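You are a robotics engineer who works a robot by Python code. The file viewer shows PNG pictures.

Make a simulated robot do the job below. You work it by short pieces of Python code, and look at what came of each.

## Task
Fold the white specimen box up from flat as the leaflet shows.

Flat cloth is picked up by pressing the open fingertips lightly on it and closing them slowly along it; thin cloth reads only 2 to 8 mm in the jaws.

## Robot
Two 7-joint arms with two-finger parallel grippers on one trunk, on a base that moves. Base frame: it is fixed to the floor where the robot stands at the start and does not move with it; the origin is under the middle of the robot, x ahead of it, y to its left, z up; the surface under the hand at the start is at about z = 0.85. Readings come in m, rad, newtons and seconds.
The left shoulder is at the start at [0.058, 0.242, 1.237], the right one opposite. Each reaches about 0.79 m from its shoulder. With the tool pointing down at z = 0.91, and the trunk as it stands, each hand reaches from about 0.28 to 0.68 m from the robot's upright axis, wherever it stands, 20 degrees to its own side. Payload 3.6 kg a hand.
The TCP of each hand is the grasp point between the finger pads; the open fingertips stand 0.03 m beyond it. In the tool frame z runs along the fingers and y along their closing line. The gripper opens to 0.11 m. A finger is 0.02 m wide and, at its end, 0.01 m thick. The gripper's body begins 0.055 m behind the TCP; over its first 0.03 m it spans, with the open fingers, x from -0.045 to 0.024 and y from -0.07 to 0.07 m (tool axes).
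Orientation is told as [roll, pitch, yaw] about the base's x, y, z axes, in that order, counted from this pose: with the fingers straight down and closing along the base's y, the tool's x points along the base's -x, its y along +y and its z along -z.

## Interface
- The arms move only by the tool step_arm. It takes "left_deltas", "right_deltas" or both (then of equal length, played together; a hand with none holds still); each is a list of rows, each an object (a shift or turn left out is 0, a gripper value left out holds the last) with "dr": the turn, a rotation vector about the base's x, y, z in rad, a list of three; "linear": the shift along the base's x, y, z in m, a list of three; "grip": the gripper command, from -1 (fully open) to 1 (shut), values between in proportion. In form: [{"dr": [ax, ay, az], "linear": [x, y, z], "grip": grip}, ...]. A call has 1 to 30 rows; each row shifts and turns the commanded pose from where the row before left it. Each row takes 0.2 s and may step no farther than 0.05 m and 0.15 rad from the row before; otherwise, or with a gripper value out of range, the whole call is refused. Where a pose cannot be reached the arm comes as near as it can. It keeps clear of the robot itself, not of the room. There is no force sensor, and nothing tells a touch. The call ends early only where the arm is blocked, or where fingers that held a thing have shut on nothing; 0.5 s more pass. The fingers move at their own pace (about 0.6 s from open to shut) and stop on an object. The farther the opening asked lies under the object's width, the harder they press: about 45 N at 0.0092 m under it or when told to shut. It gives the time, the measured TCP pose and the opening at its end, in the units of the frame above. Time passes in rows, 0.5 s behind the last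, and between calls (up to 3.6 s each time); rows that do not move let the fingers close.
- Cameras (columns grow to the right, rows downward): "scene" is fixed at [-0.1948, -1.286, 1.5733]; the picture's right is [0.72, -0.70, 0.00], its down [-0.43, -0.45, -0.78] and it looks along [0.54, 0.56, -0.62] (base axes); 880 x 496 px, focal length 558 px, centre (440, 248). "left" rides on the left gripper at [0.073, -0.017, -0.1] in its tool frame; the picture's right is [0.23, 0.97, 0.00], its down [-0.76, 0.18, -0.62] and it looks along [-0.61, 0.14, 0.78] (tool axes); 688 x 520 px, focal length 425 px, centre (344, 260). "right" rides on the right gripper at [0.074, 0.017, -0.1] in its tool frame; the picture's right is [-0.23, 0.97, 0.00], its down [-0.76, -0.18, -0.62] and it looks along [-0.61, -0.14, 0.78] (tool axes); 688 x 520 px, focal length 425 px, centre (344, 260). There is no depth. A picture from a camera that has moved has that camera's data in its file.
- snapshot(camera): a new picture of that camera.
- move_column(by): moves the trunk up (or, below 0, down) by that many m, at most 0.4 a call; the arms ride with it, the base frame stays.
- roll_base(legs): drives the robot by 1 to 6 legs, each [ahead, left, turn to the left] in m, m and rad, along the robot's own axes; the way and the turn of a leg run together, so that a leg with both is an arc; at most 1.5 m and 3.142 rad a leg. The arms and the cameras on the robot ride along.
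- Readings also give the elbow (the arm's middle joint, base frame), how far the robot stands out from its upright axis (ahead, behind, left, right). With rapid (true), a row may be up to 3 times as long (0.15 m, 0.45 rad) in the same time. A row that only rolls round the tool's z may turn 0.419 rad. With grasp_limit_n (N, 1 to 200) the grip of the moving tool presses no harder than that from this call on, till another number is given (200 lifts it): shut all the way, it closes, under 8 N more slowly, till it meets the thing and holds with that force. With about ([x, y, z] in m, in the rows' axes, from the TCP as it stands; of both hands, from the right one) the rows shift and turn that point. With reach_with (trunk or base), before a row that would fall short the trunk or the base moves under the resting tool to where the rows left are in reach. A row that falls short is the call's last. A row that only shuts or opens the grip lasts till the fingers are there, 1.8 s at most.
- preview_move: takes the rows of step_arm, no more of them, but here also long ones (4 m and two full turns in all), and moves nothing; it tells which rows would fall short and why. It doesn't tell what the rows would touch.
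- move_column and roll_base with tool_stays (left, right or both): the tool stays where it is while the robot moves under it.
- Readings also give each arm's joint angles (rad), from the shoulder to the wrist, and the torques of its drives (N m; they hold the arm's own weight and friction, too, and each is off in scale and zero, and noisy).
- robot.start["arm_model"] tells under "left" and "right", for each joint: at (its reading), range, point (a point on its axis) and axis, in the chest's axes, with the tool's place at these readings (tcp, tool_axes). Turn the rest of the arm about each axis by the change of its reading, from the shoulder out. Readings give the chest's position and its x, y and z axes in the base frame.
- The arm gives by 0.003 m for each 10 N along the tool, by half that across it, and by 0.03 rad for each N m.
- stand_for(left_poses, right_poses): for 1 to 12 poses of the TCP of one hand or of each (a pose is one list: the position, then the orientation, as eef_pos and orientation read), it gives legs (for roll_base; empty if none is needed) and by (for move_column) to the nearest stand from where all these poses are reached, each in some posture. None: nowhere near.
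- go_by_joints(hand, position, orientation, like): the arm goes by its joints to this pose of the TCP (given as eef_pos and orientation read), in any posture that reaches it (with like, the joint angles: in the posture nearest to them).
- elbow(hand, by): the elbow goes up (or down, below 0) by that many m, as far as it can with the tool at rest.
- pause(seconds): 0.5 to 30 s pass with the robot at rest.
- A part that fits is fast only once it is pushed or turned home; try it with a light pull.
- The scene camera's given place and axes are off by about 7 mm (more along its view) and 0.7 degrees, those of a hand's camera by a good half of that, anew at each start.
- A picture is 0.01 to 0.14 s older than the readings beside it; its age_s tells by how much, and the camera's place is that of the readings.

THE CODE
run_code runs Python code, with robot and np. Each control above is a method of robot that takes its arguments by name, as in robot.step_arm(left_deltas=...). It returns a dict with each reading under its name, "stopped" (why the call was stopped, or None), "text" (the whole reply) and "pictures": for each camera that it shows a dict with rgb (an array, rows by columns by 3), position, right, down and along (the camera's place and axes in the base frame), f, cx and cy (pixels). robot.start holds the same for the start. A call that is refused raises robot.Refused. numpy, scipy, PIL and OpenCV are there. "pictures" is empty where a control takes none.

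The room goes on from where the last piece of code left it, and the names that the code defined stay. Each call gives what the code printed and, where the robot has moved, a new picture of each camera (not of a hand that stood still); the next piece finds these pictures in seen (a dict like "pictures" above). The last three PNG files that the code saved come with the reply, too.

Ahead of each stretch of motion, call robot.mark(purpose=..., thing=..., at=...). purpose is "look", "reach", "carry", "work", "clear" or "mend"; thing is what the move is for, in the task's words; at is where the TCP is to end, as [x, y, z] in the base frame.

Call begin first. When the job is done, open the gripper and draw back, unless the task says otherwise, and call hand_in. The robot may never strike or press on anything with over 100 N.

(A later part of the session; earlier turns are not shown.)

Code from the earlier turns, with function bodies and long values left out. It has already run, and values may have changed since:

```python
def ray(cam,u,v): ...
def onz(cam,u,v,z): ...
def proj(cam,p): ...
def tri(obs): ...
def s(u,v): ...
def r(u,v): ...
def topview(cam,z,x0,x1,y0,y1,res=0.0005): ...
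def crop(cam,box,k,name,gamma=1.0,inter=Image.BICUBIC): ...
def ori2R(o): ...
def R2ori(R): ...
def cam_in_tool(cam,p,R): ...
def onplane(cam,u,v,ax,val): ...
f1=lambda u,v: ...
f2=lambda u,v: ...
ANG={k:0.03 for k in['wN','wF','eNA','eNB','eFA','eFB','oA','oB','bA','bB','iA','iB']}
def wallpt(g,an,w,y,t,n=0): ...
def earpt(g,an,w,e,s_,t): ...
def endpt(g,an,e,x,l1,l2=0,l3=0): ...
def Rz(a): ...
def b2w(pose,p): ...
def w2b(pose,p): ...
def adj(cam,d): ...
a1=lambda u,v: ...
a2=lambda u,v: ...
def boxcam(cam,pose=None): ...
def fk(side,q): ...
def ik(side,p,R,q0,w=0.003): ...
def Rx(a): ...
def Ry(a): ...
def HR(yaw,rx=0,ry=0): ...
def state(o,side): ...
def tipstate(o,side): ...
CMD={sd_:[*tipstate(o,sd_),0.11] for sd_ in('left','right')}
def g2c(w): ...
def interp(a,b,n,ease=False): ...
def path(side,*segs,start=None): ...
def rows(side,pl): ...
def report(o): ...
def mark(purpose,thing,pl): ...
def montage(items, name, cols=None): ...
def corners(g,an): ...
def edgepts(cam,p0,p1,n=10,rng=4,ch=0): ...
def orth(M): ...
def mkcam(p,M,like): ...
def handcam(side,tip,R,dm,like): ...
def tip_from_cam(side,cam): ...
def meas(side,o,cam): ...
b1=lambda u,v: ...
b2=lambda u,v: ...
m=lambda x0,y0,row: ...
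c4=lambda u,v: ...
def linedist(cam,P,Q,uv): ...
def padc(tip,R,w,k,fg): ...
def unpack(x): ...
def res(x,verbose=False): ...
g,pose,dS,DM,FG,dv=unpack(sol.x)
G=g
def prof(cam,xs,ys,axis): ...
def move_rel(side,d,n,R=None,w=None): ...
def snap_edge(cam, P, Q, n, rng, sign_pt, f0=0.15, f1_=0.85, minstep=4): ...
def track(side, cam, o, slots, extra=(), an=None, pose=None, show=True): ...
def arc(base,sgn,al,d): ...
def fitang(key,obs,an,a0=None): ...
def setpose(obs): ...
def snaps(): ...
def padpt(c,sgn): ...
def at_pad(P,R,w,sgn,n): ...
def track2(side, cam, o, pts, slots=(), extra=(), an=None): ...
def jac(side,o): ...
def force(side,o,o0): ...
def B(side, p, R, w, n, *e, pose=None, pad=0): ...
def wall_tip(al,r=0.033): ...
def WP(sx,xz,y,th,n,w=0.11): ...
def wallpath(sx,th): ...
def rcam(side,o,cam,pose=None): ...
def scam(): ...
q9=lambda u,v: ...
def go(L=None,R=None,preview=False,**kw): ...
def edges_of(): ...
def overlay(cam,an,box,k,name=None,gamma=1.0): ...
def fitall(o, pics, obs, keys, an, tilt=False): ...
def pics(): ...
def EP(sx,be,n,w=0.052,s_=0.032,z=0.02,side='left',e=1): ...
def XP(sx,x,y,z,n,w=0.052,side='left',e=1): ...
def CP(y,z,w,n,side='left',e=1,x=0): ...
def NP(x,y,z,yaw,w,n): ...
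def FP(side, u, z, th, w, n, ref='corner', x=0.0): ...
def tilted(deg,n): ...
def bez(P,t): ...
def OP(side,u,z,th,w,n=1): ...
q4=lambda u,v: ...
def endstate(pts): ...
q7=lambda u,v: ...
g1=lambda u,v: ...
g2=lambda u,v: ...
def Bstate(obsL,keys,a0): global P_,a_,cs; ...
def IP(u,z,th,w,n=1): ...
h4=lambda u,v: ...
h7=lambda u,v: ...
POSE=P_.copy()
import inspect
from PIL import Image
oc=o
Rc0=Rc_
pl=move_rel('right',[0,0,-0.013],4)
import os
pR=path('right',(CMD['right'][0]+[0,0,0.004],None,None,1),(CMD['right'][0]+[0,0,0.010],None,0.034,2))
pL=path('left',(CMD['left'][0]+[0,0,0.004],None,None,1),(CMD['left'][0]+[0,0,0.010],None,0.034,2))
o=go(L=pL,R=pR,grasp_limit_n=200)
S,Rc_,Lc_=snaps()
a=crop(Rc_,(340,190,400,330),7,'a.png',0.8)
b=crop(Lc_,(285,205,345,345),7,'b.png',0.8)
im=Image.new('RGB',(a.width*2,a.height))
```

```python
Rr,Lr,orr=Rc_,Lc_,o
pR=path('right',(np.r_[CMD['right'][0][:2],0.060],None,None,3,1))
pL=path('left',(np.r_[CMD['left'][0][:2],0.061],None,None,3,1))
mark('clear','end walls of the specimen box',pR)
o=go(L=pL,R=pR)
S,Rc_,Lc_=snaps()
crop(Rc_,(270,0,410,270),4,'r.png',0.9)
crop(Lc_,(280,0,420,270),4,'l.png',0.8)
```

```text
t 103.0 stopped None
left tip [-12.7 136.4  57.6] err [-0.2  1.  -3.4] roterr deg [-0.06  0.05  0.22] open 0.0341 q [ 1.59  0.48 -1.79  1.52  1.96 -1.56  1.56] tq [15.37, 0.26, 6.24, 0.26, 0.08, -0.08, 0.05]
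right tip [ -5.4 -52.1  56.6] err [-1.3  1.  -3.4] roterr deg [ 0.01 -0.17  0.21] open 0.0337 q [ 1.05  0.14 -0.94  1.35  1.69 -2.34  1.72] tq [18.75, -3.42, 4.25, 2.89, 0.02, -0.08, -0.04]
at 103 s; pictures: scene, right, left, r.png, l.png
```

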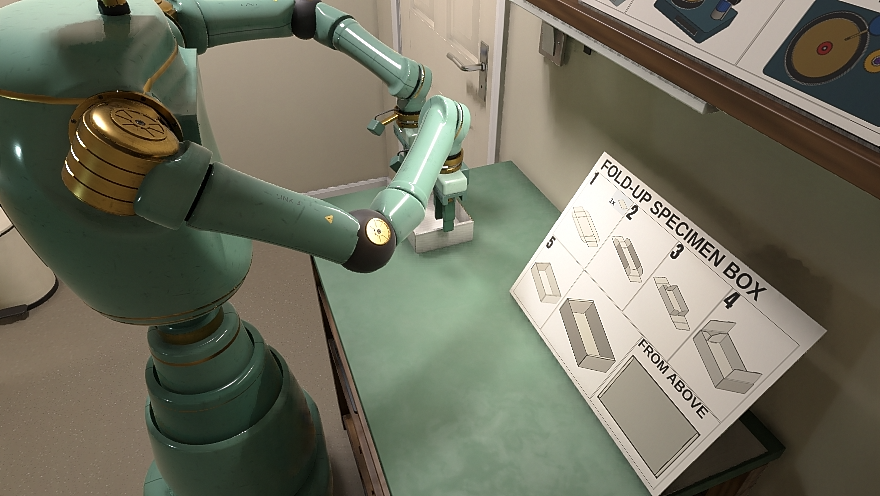

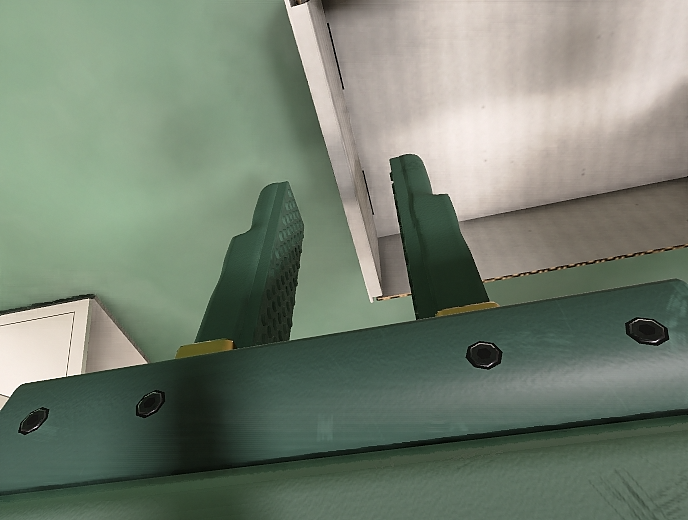

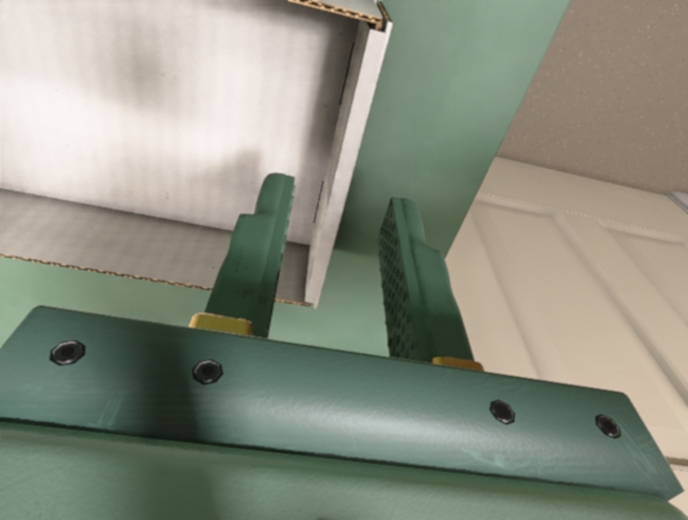

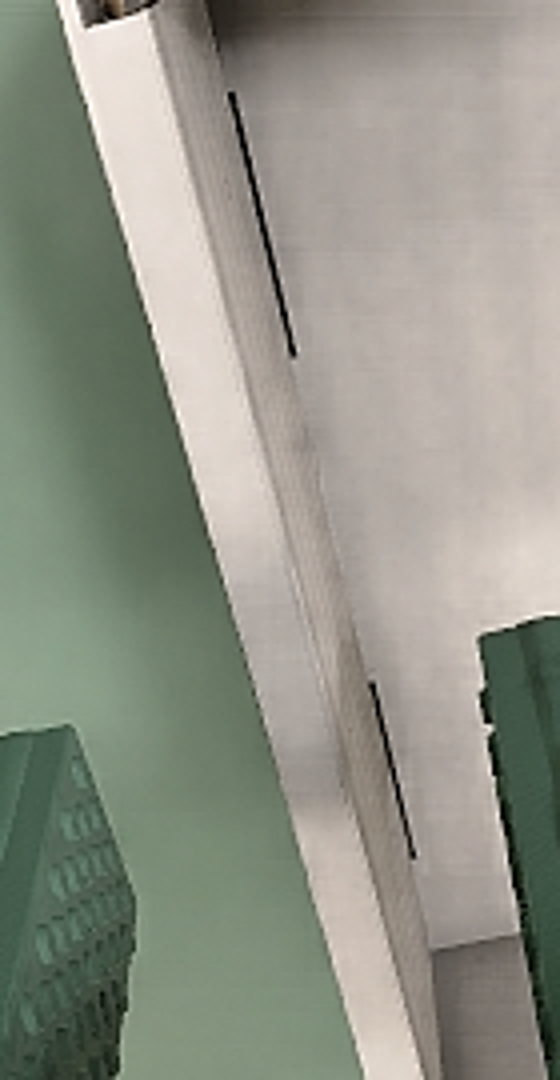

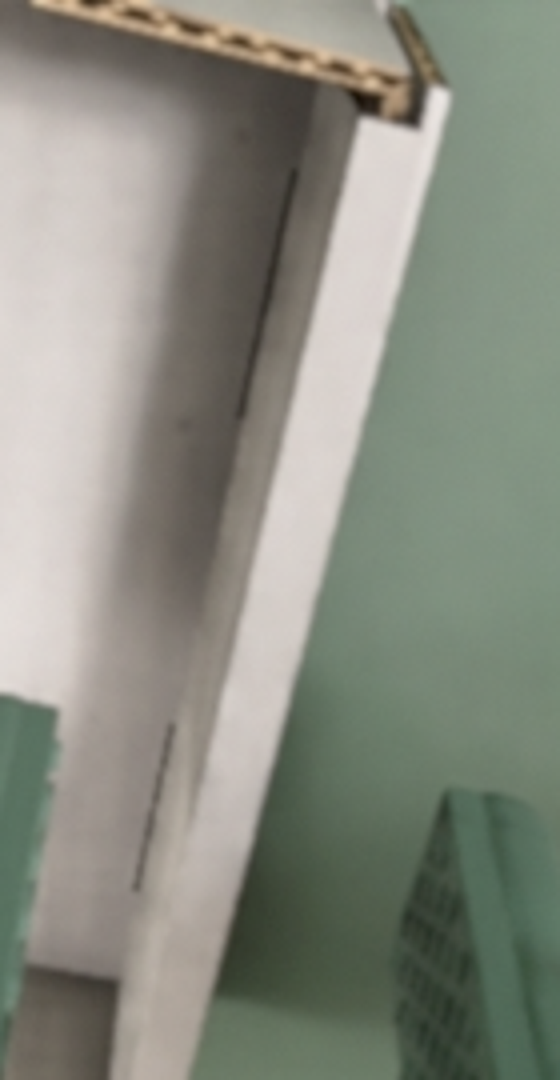

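```python
Ru,Lu,Su,ou=Rc_,Lc_,S,o
a=crop(Rc_,(358,270,398,310),16,'a.png',1.0);b=crop(Lc_,(290,275,330,315),16,'b.png',1.0)
im=Image.new('RGB',(a.width*2,a.height));im.paste(a,(0,0));im.paste(b,(a.width,0));os.remove('a.png');os.remove('b.png');im.save('far.png')
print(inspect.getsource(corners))
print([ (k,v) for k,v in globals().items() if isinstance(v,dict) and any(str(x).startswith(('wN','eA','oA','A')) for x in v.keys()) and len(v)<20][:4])
for s_,cam,pts in(('right',Rc_,[(270+232/4,92/4),(270+293/4,357/4),(270+372/4,682/4),(270+414/4,858/4)]),('left',Lc_,[(280+295/4,169/4),(280+240/4,418/4),(280+172/4,723/4),(280+135/4,891/4)])):
    p_,R_=meas(s_,o,cam);c=handcam(s_,p_,R_,DM[s_],cam);c=cam_in_tool(c,POSE[:3],Rz(POSE[3]))
    print(s_,[(onplane(c,u,v,2,0)*1000).round(1) for u,v in pts])
```

```text
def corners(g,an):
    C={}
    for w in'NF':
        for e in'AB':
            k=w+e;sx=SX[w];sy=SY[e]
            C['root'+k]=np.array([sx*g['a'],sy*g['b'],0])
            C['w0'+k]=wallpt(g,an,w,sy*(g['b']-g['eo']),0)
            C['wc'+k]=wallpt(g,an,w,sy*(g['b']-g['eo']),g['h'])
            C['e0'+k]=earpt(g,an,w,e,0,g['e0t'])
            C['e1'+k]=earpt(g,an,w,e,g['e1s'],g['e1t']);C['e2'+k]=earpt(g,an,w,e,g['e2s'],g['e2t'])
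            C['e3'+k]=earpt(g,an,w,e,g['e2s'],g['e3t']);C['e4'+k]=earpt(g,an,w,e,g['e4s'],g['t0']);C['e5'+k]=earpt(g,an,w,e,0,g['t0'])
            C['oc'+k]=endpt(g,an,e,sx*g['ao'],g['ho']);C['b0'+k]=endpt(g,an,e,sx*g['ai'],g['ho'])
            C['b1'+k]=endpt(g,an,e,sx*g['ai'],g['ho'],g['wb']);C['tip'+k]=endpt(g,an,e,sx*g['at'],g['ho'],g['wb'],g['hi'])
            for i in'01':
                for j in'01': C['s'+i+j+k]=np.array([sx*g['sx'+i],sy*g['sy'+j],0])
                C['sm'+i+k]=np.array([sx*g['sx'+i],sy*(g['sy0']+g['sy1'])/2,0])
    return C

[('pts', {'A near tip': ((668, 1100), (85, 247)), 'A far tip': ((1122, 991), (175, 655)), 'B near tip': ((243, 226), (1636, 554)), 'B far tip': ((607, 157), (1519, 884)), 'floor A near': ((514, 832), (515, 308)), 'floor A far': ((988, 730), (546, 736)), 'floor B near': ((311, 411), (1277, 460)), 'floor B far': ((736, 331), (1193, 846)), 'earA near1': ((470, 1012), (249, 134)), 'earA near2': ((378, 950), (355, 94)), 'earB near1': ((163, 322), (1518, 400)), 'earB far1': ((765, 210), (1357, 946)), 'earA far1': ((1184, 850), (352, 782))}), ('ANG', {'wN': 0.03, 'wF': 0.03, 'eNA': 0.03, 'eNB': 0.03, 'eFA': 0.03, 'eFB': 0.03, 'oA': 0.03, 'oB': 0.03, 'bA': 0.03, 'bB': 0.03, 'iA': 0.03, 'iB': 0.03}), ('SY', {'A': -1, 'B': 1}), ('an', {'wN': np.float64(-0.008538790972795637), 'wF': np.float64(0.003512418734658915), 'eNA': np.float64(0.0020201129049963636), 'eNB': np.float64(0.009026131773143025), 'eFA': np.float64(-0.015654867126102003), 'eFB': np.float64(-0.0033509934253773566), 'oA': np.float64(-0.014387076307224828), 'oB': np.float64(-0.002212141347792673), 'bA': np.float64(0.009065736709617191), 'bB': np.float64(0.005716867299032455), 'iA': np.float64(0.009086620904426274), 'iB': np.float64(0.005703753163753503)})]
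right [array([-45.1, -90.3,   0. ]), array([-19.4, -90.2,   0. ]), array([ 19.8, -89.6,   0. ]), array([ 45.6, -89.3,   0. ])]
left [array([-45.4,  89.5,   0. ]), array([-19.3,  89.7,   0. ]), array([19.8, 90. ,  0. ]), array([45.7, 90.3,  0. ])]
at 103 s; pictures: far.png
```

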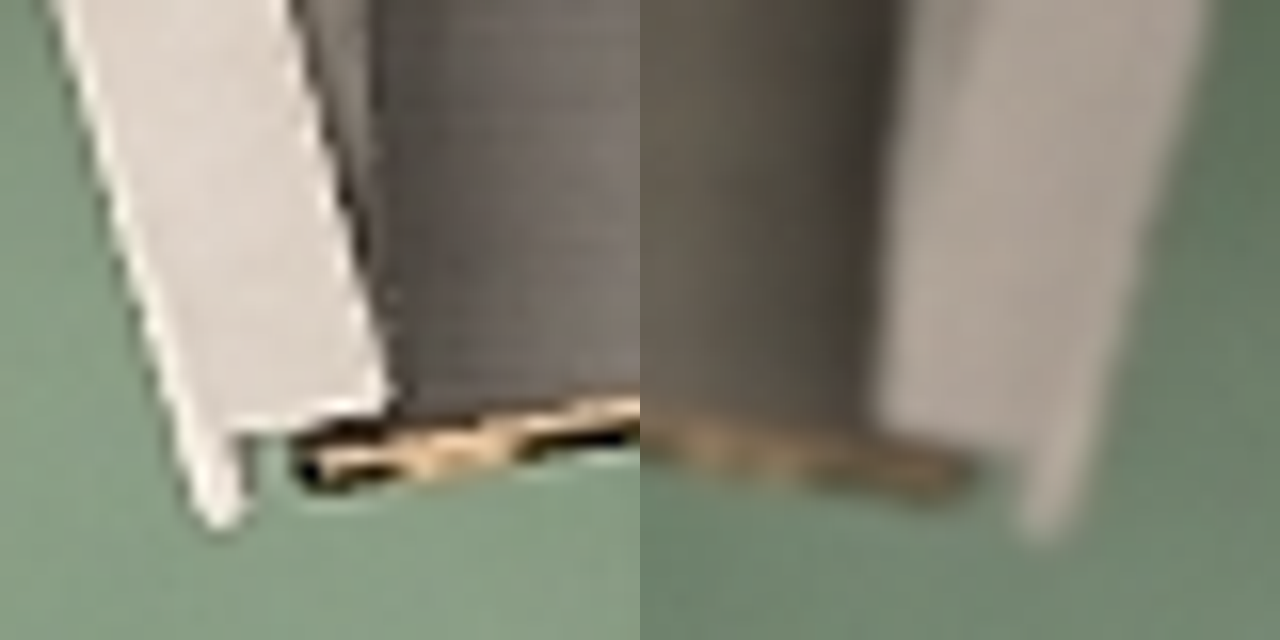

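```python
obs={'right':[('ocFA',(371.6,303.1)),('wcFA',(377.1,299.3)),(('wcFA','wcFB'),(680,247.5)),(('rootFA','rootFB'),(380,237.3)),(('rootFA','rootFB'),(680,178.5)),
 ('s10NA',(270+234/4,92/4)),('s00NA',(270+295/4,357/4)),('s00FA',(270+374/4,682/4)),('s10FA',(270+416/4,858/4))],
 'left':[('ocFB',(315.3,308.8)),('wcFB',(310.9,305)),('ocNB',(389.3,21.8)),('wcNB',(382,21.8)),(('wcNA','wcNB'),(300,2)),(('wcFA','wcFB'),(10,256.5)),
 ('s10NB',(280+293/4,169/4)),('s00NB',(280+238/4,418/4)),('s00FB',(280+170/4,723/4)),('s10FB',(280+133/4,891/4))]}
an9={k:np.pi/2 for k in ANG}
a9,pose9,cs9=fitall(ou,{'scene':Su,'left':Lu,'right':Ru},obs,['wN','wF','oA','oB'],an9)
overlay(cs9['right'],a9,(250,0,688,330),2.5,'r.png');overlay(cs9['left'],a9,(0,0,430,330),2.5,'l.png')
print(np.hypot(*pose9[:2]))
```

```text
fit {'wN': 89.6, 'wF': 90.1, 'oA': 89.1, 'oB': 89.7} pose [-9.  42.1  1.1] [ 2.71  0.01 -0.01] res [ 0.1  0.4 -0.2  0.5  0.6 -0.6 -0.4  0.1  0.1  0.4  0.  -0.2 -0.3 -0.2 -0.3 -0.4 -0.1 -0.   0.3  0.1  0.7 -0.1  0.7  0.7  0.1 -0.1 -0.4 -0.  -0.6
  0.2 -0.5  0.2 -0.5]
tips in box {'left': array([ 0.1, 94.1, 57.2]), 'right': array([ -0.6, -94.1,  56.7])}
0.04305630166271276
at 103 s; pictures: r.png, l.png
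```

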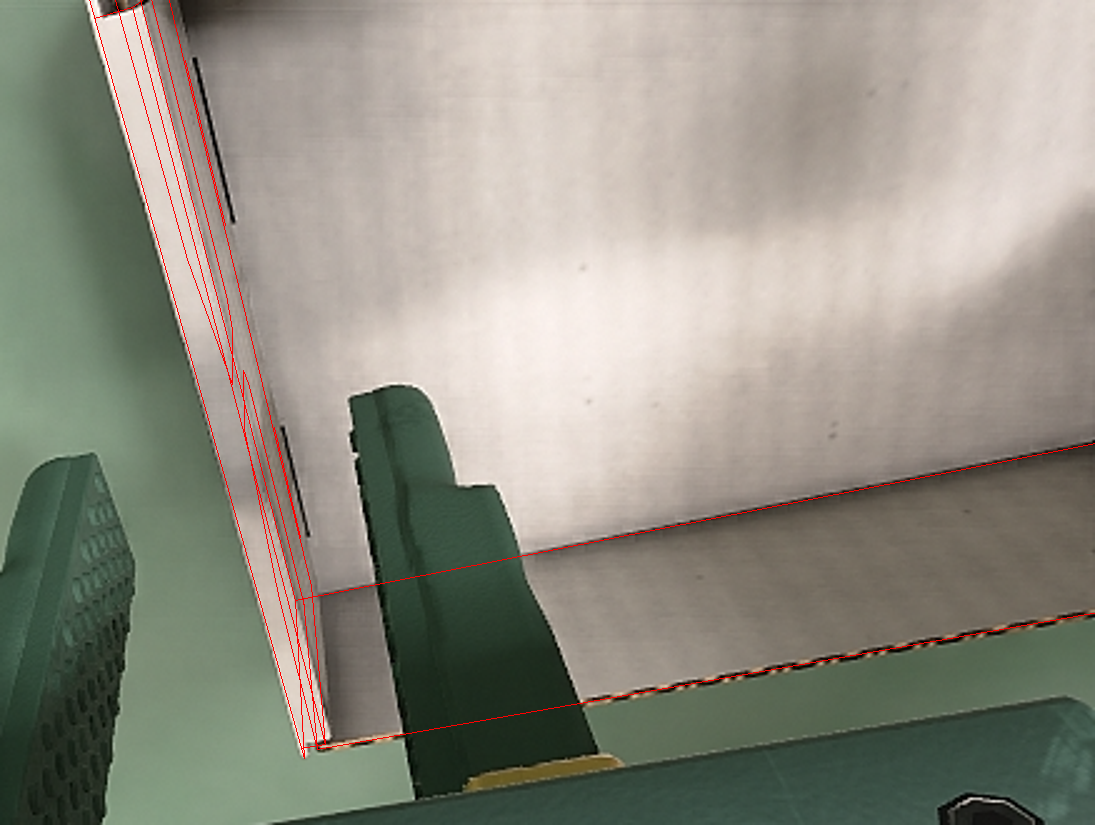

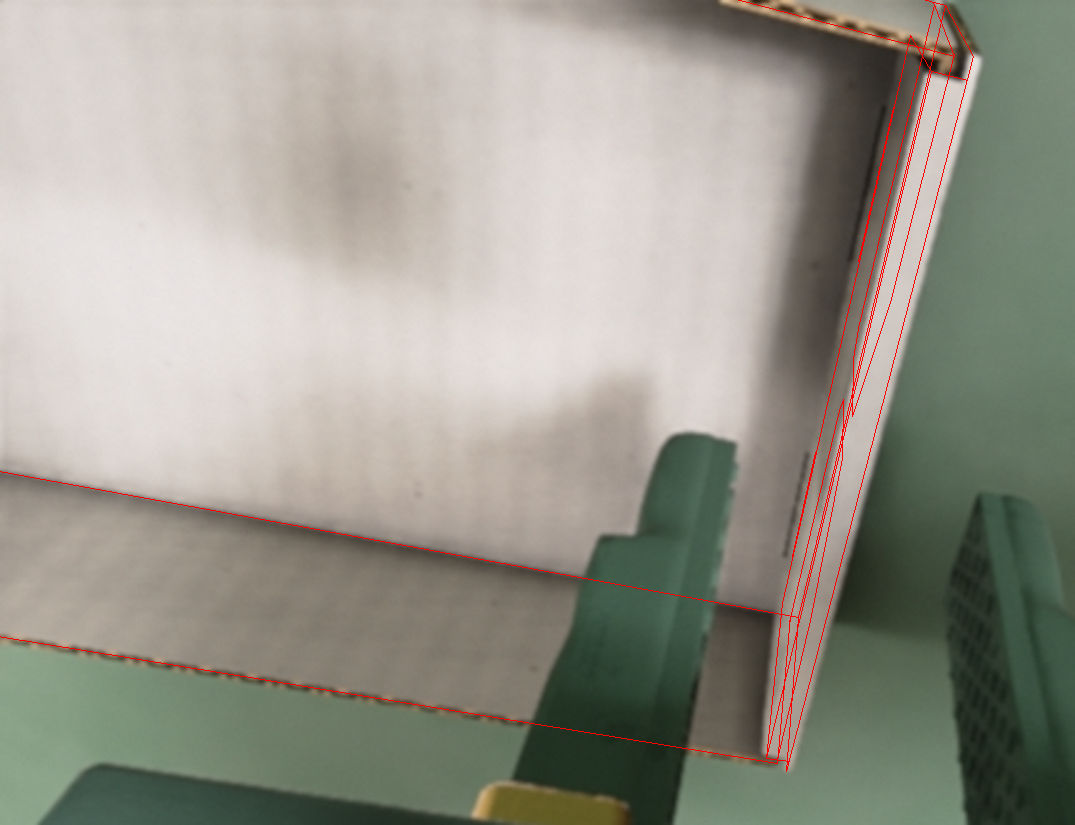

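```python
pR=path('right',(CMD['right'][0]+[-0.06,-0.03,0.10],None,0.11,5,1))
pL=path('left',(CMD['left'][0]+[-0.06,0.03,0.10],None,0.11,5,1))
mark('clear','white specimen box',pR)
o=go(L=pL,R=pR)
S,Rc_,Lc_=snaps()
crop(S,(375,150,505,270),7,'s.png',1.0)
```

```text
t 104.6 stopped None
left tip [-74.  165.4 157. ] err [-1.5  0.  -4. ] roterr deg [ 0.17  0.12 -0.01] open 0.1097 q [ 1.83  0.68 -1.8   1.9   2.16 -1.7   1.76] tq [13.22, -0.27, 6.36, -0.44, 0.11, -0.07, 0.03]
right tip [-64.7 -79.2 157.8] err [-0.6  3.8 -2.2] roterr deg [-0.07  0.34  0.16] open 0.1102 q [ 1.31  0.39 -1.14  1.76  2.23 -2.45  2.15] tq [16.92, -0.28, 6.11, 1.52, -0.02, 0.08, -0.09]
at 105 s; pictures: scene, right, left, s.png
```

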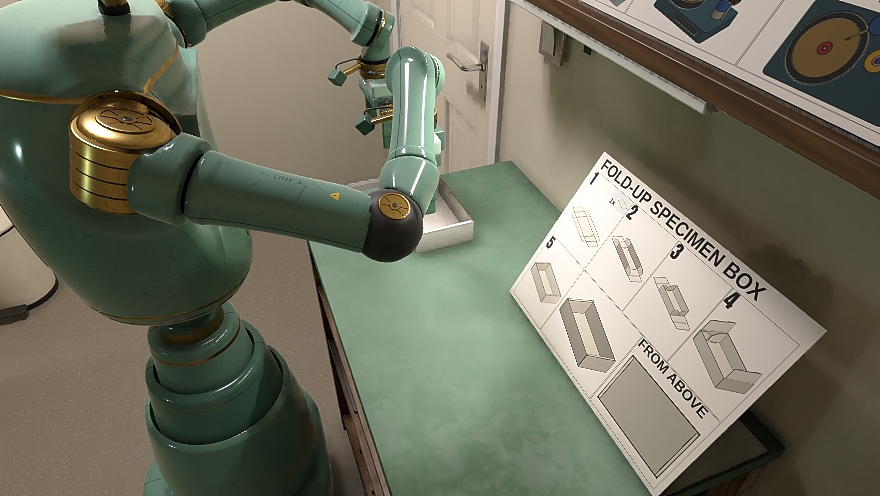

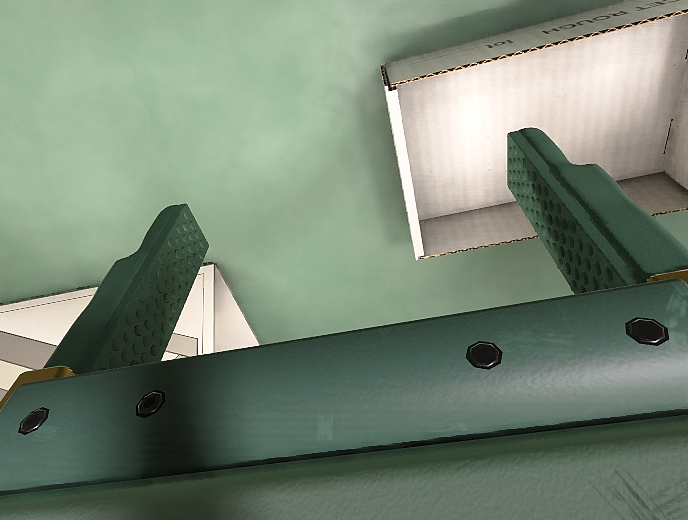

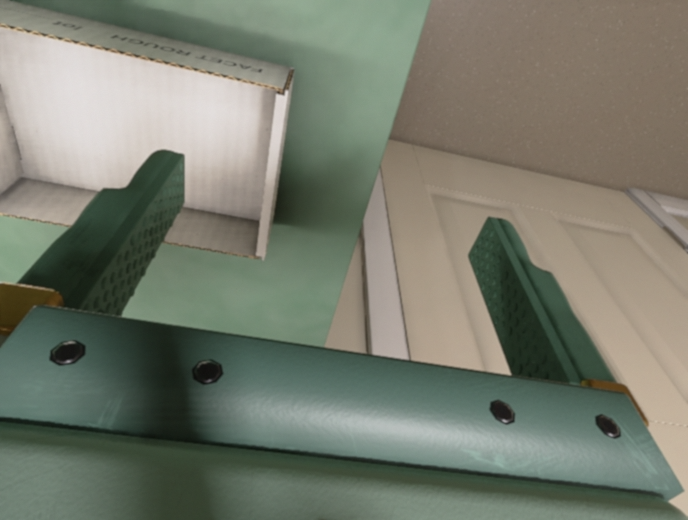

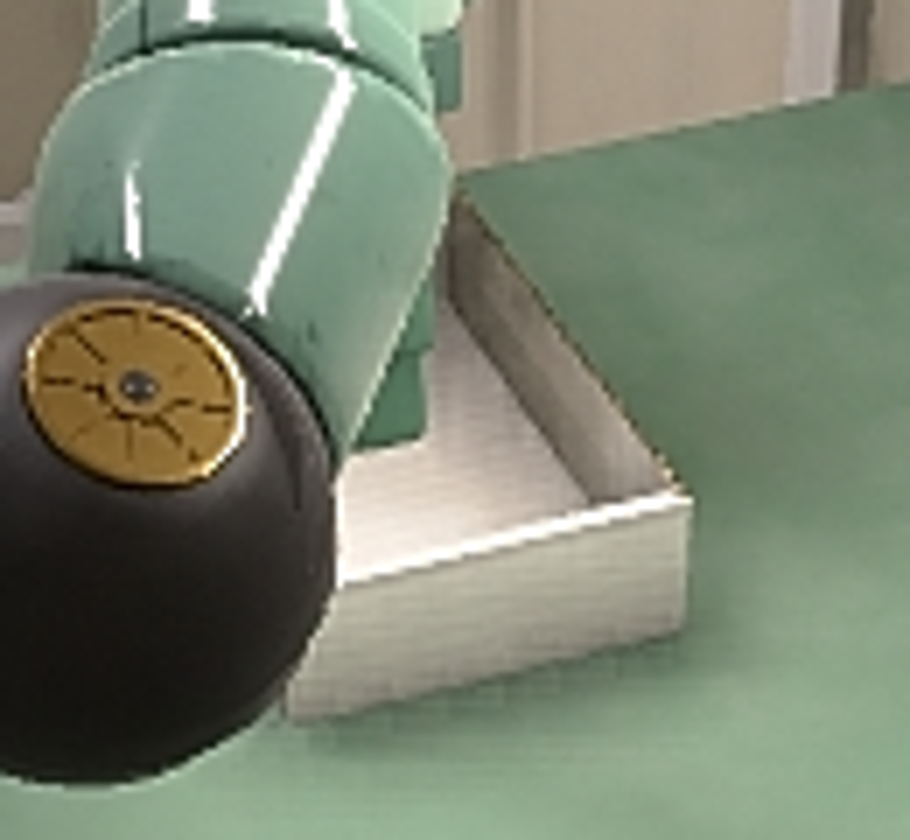

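```python
a=crop(Rc_,(630,30,688,200),6,'a.png',1.0);b=crop(Lc_,(0,40,58,210),6,'b.png',1.0)
im=Image.new('RGB',(a.width*2,a.height));im.paste(a,(0,0));im.paste(b,(a.width,0));os.remove('a.png');os.remove('b.png');im.save('feet.png')
crop(Rc_,(650,105,688,180),14,'r.png',1.0)
```

```text
at 105 s; pictures: feet.png, r.png
```

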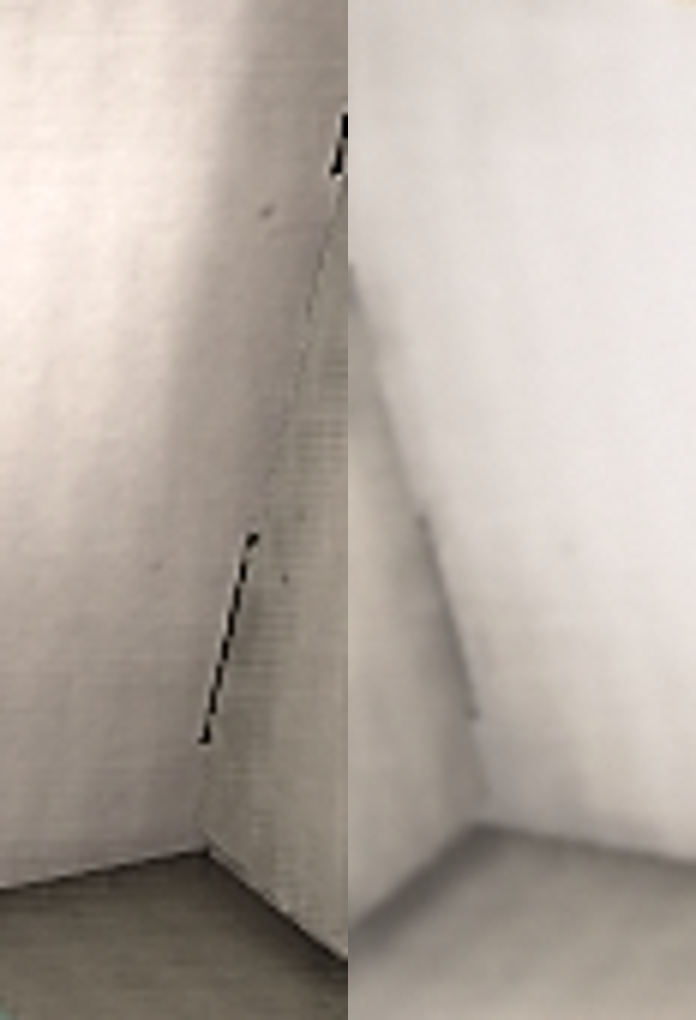

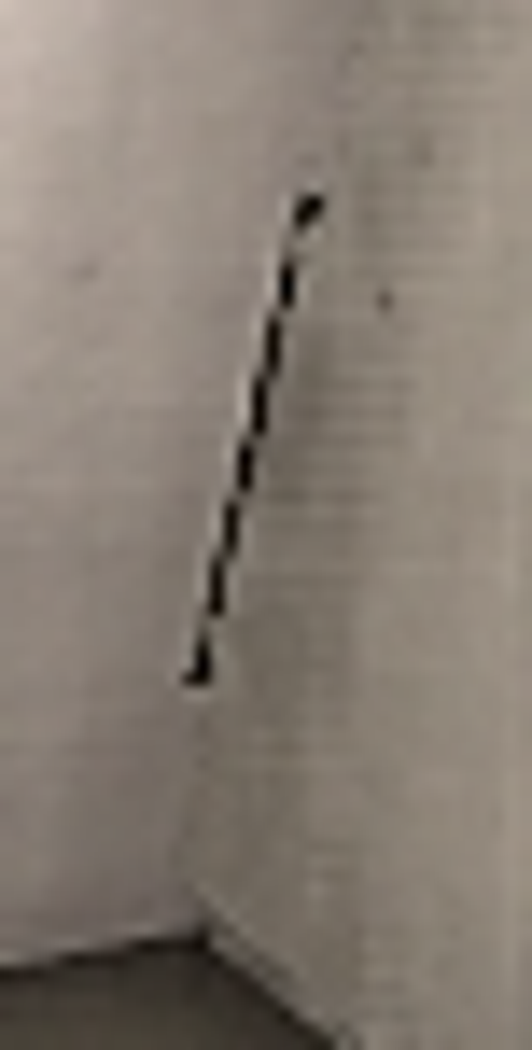

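Request:
hand_in()

```text
Handed in.
```

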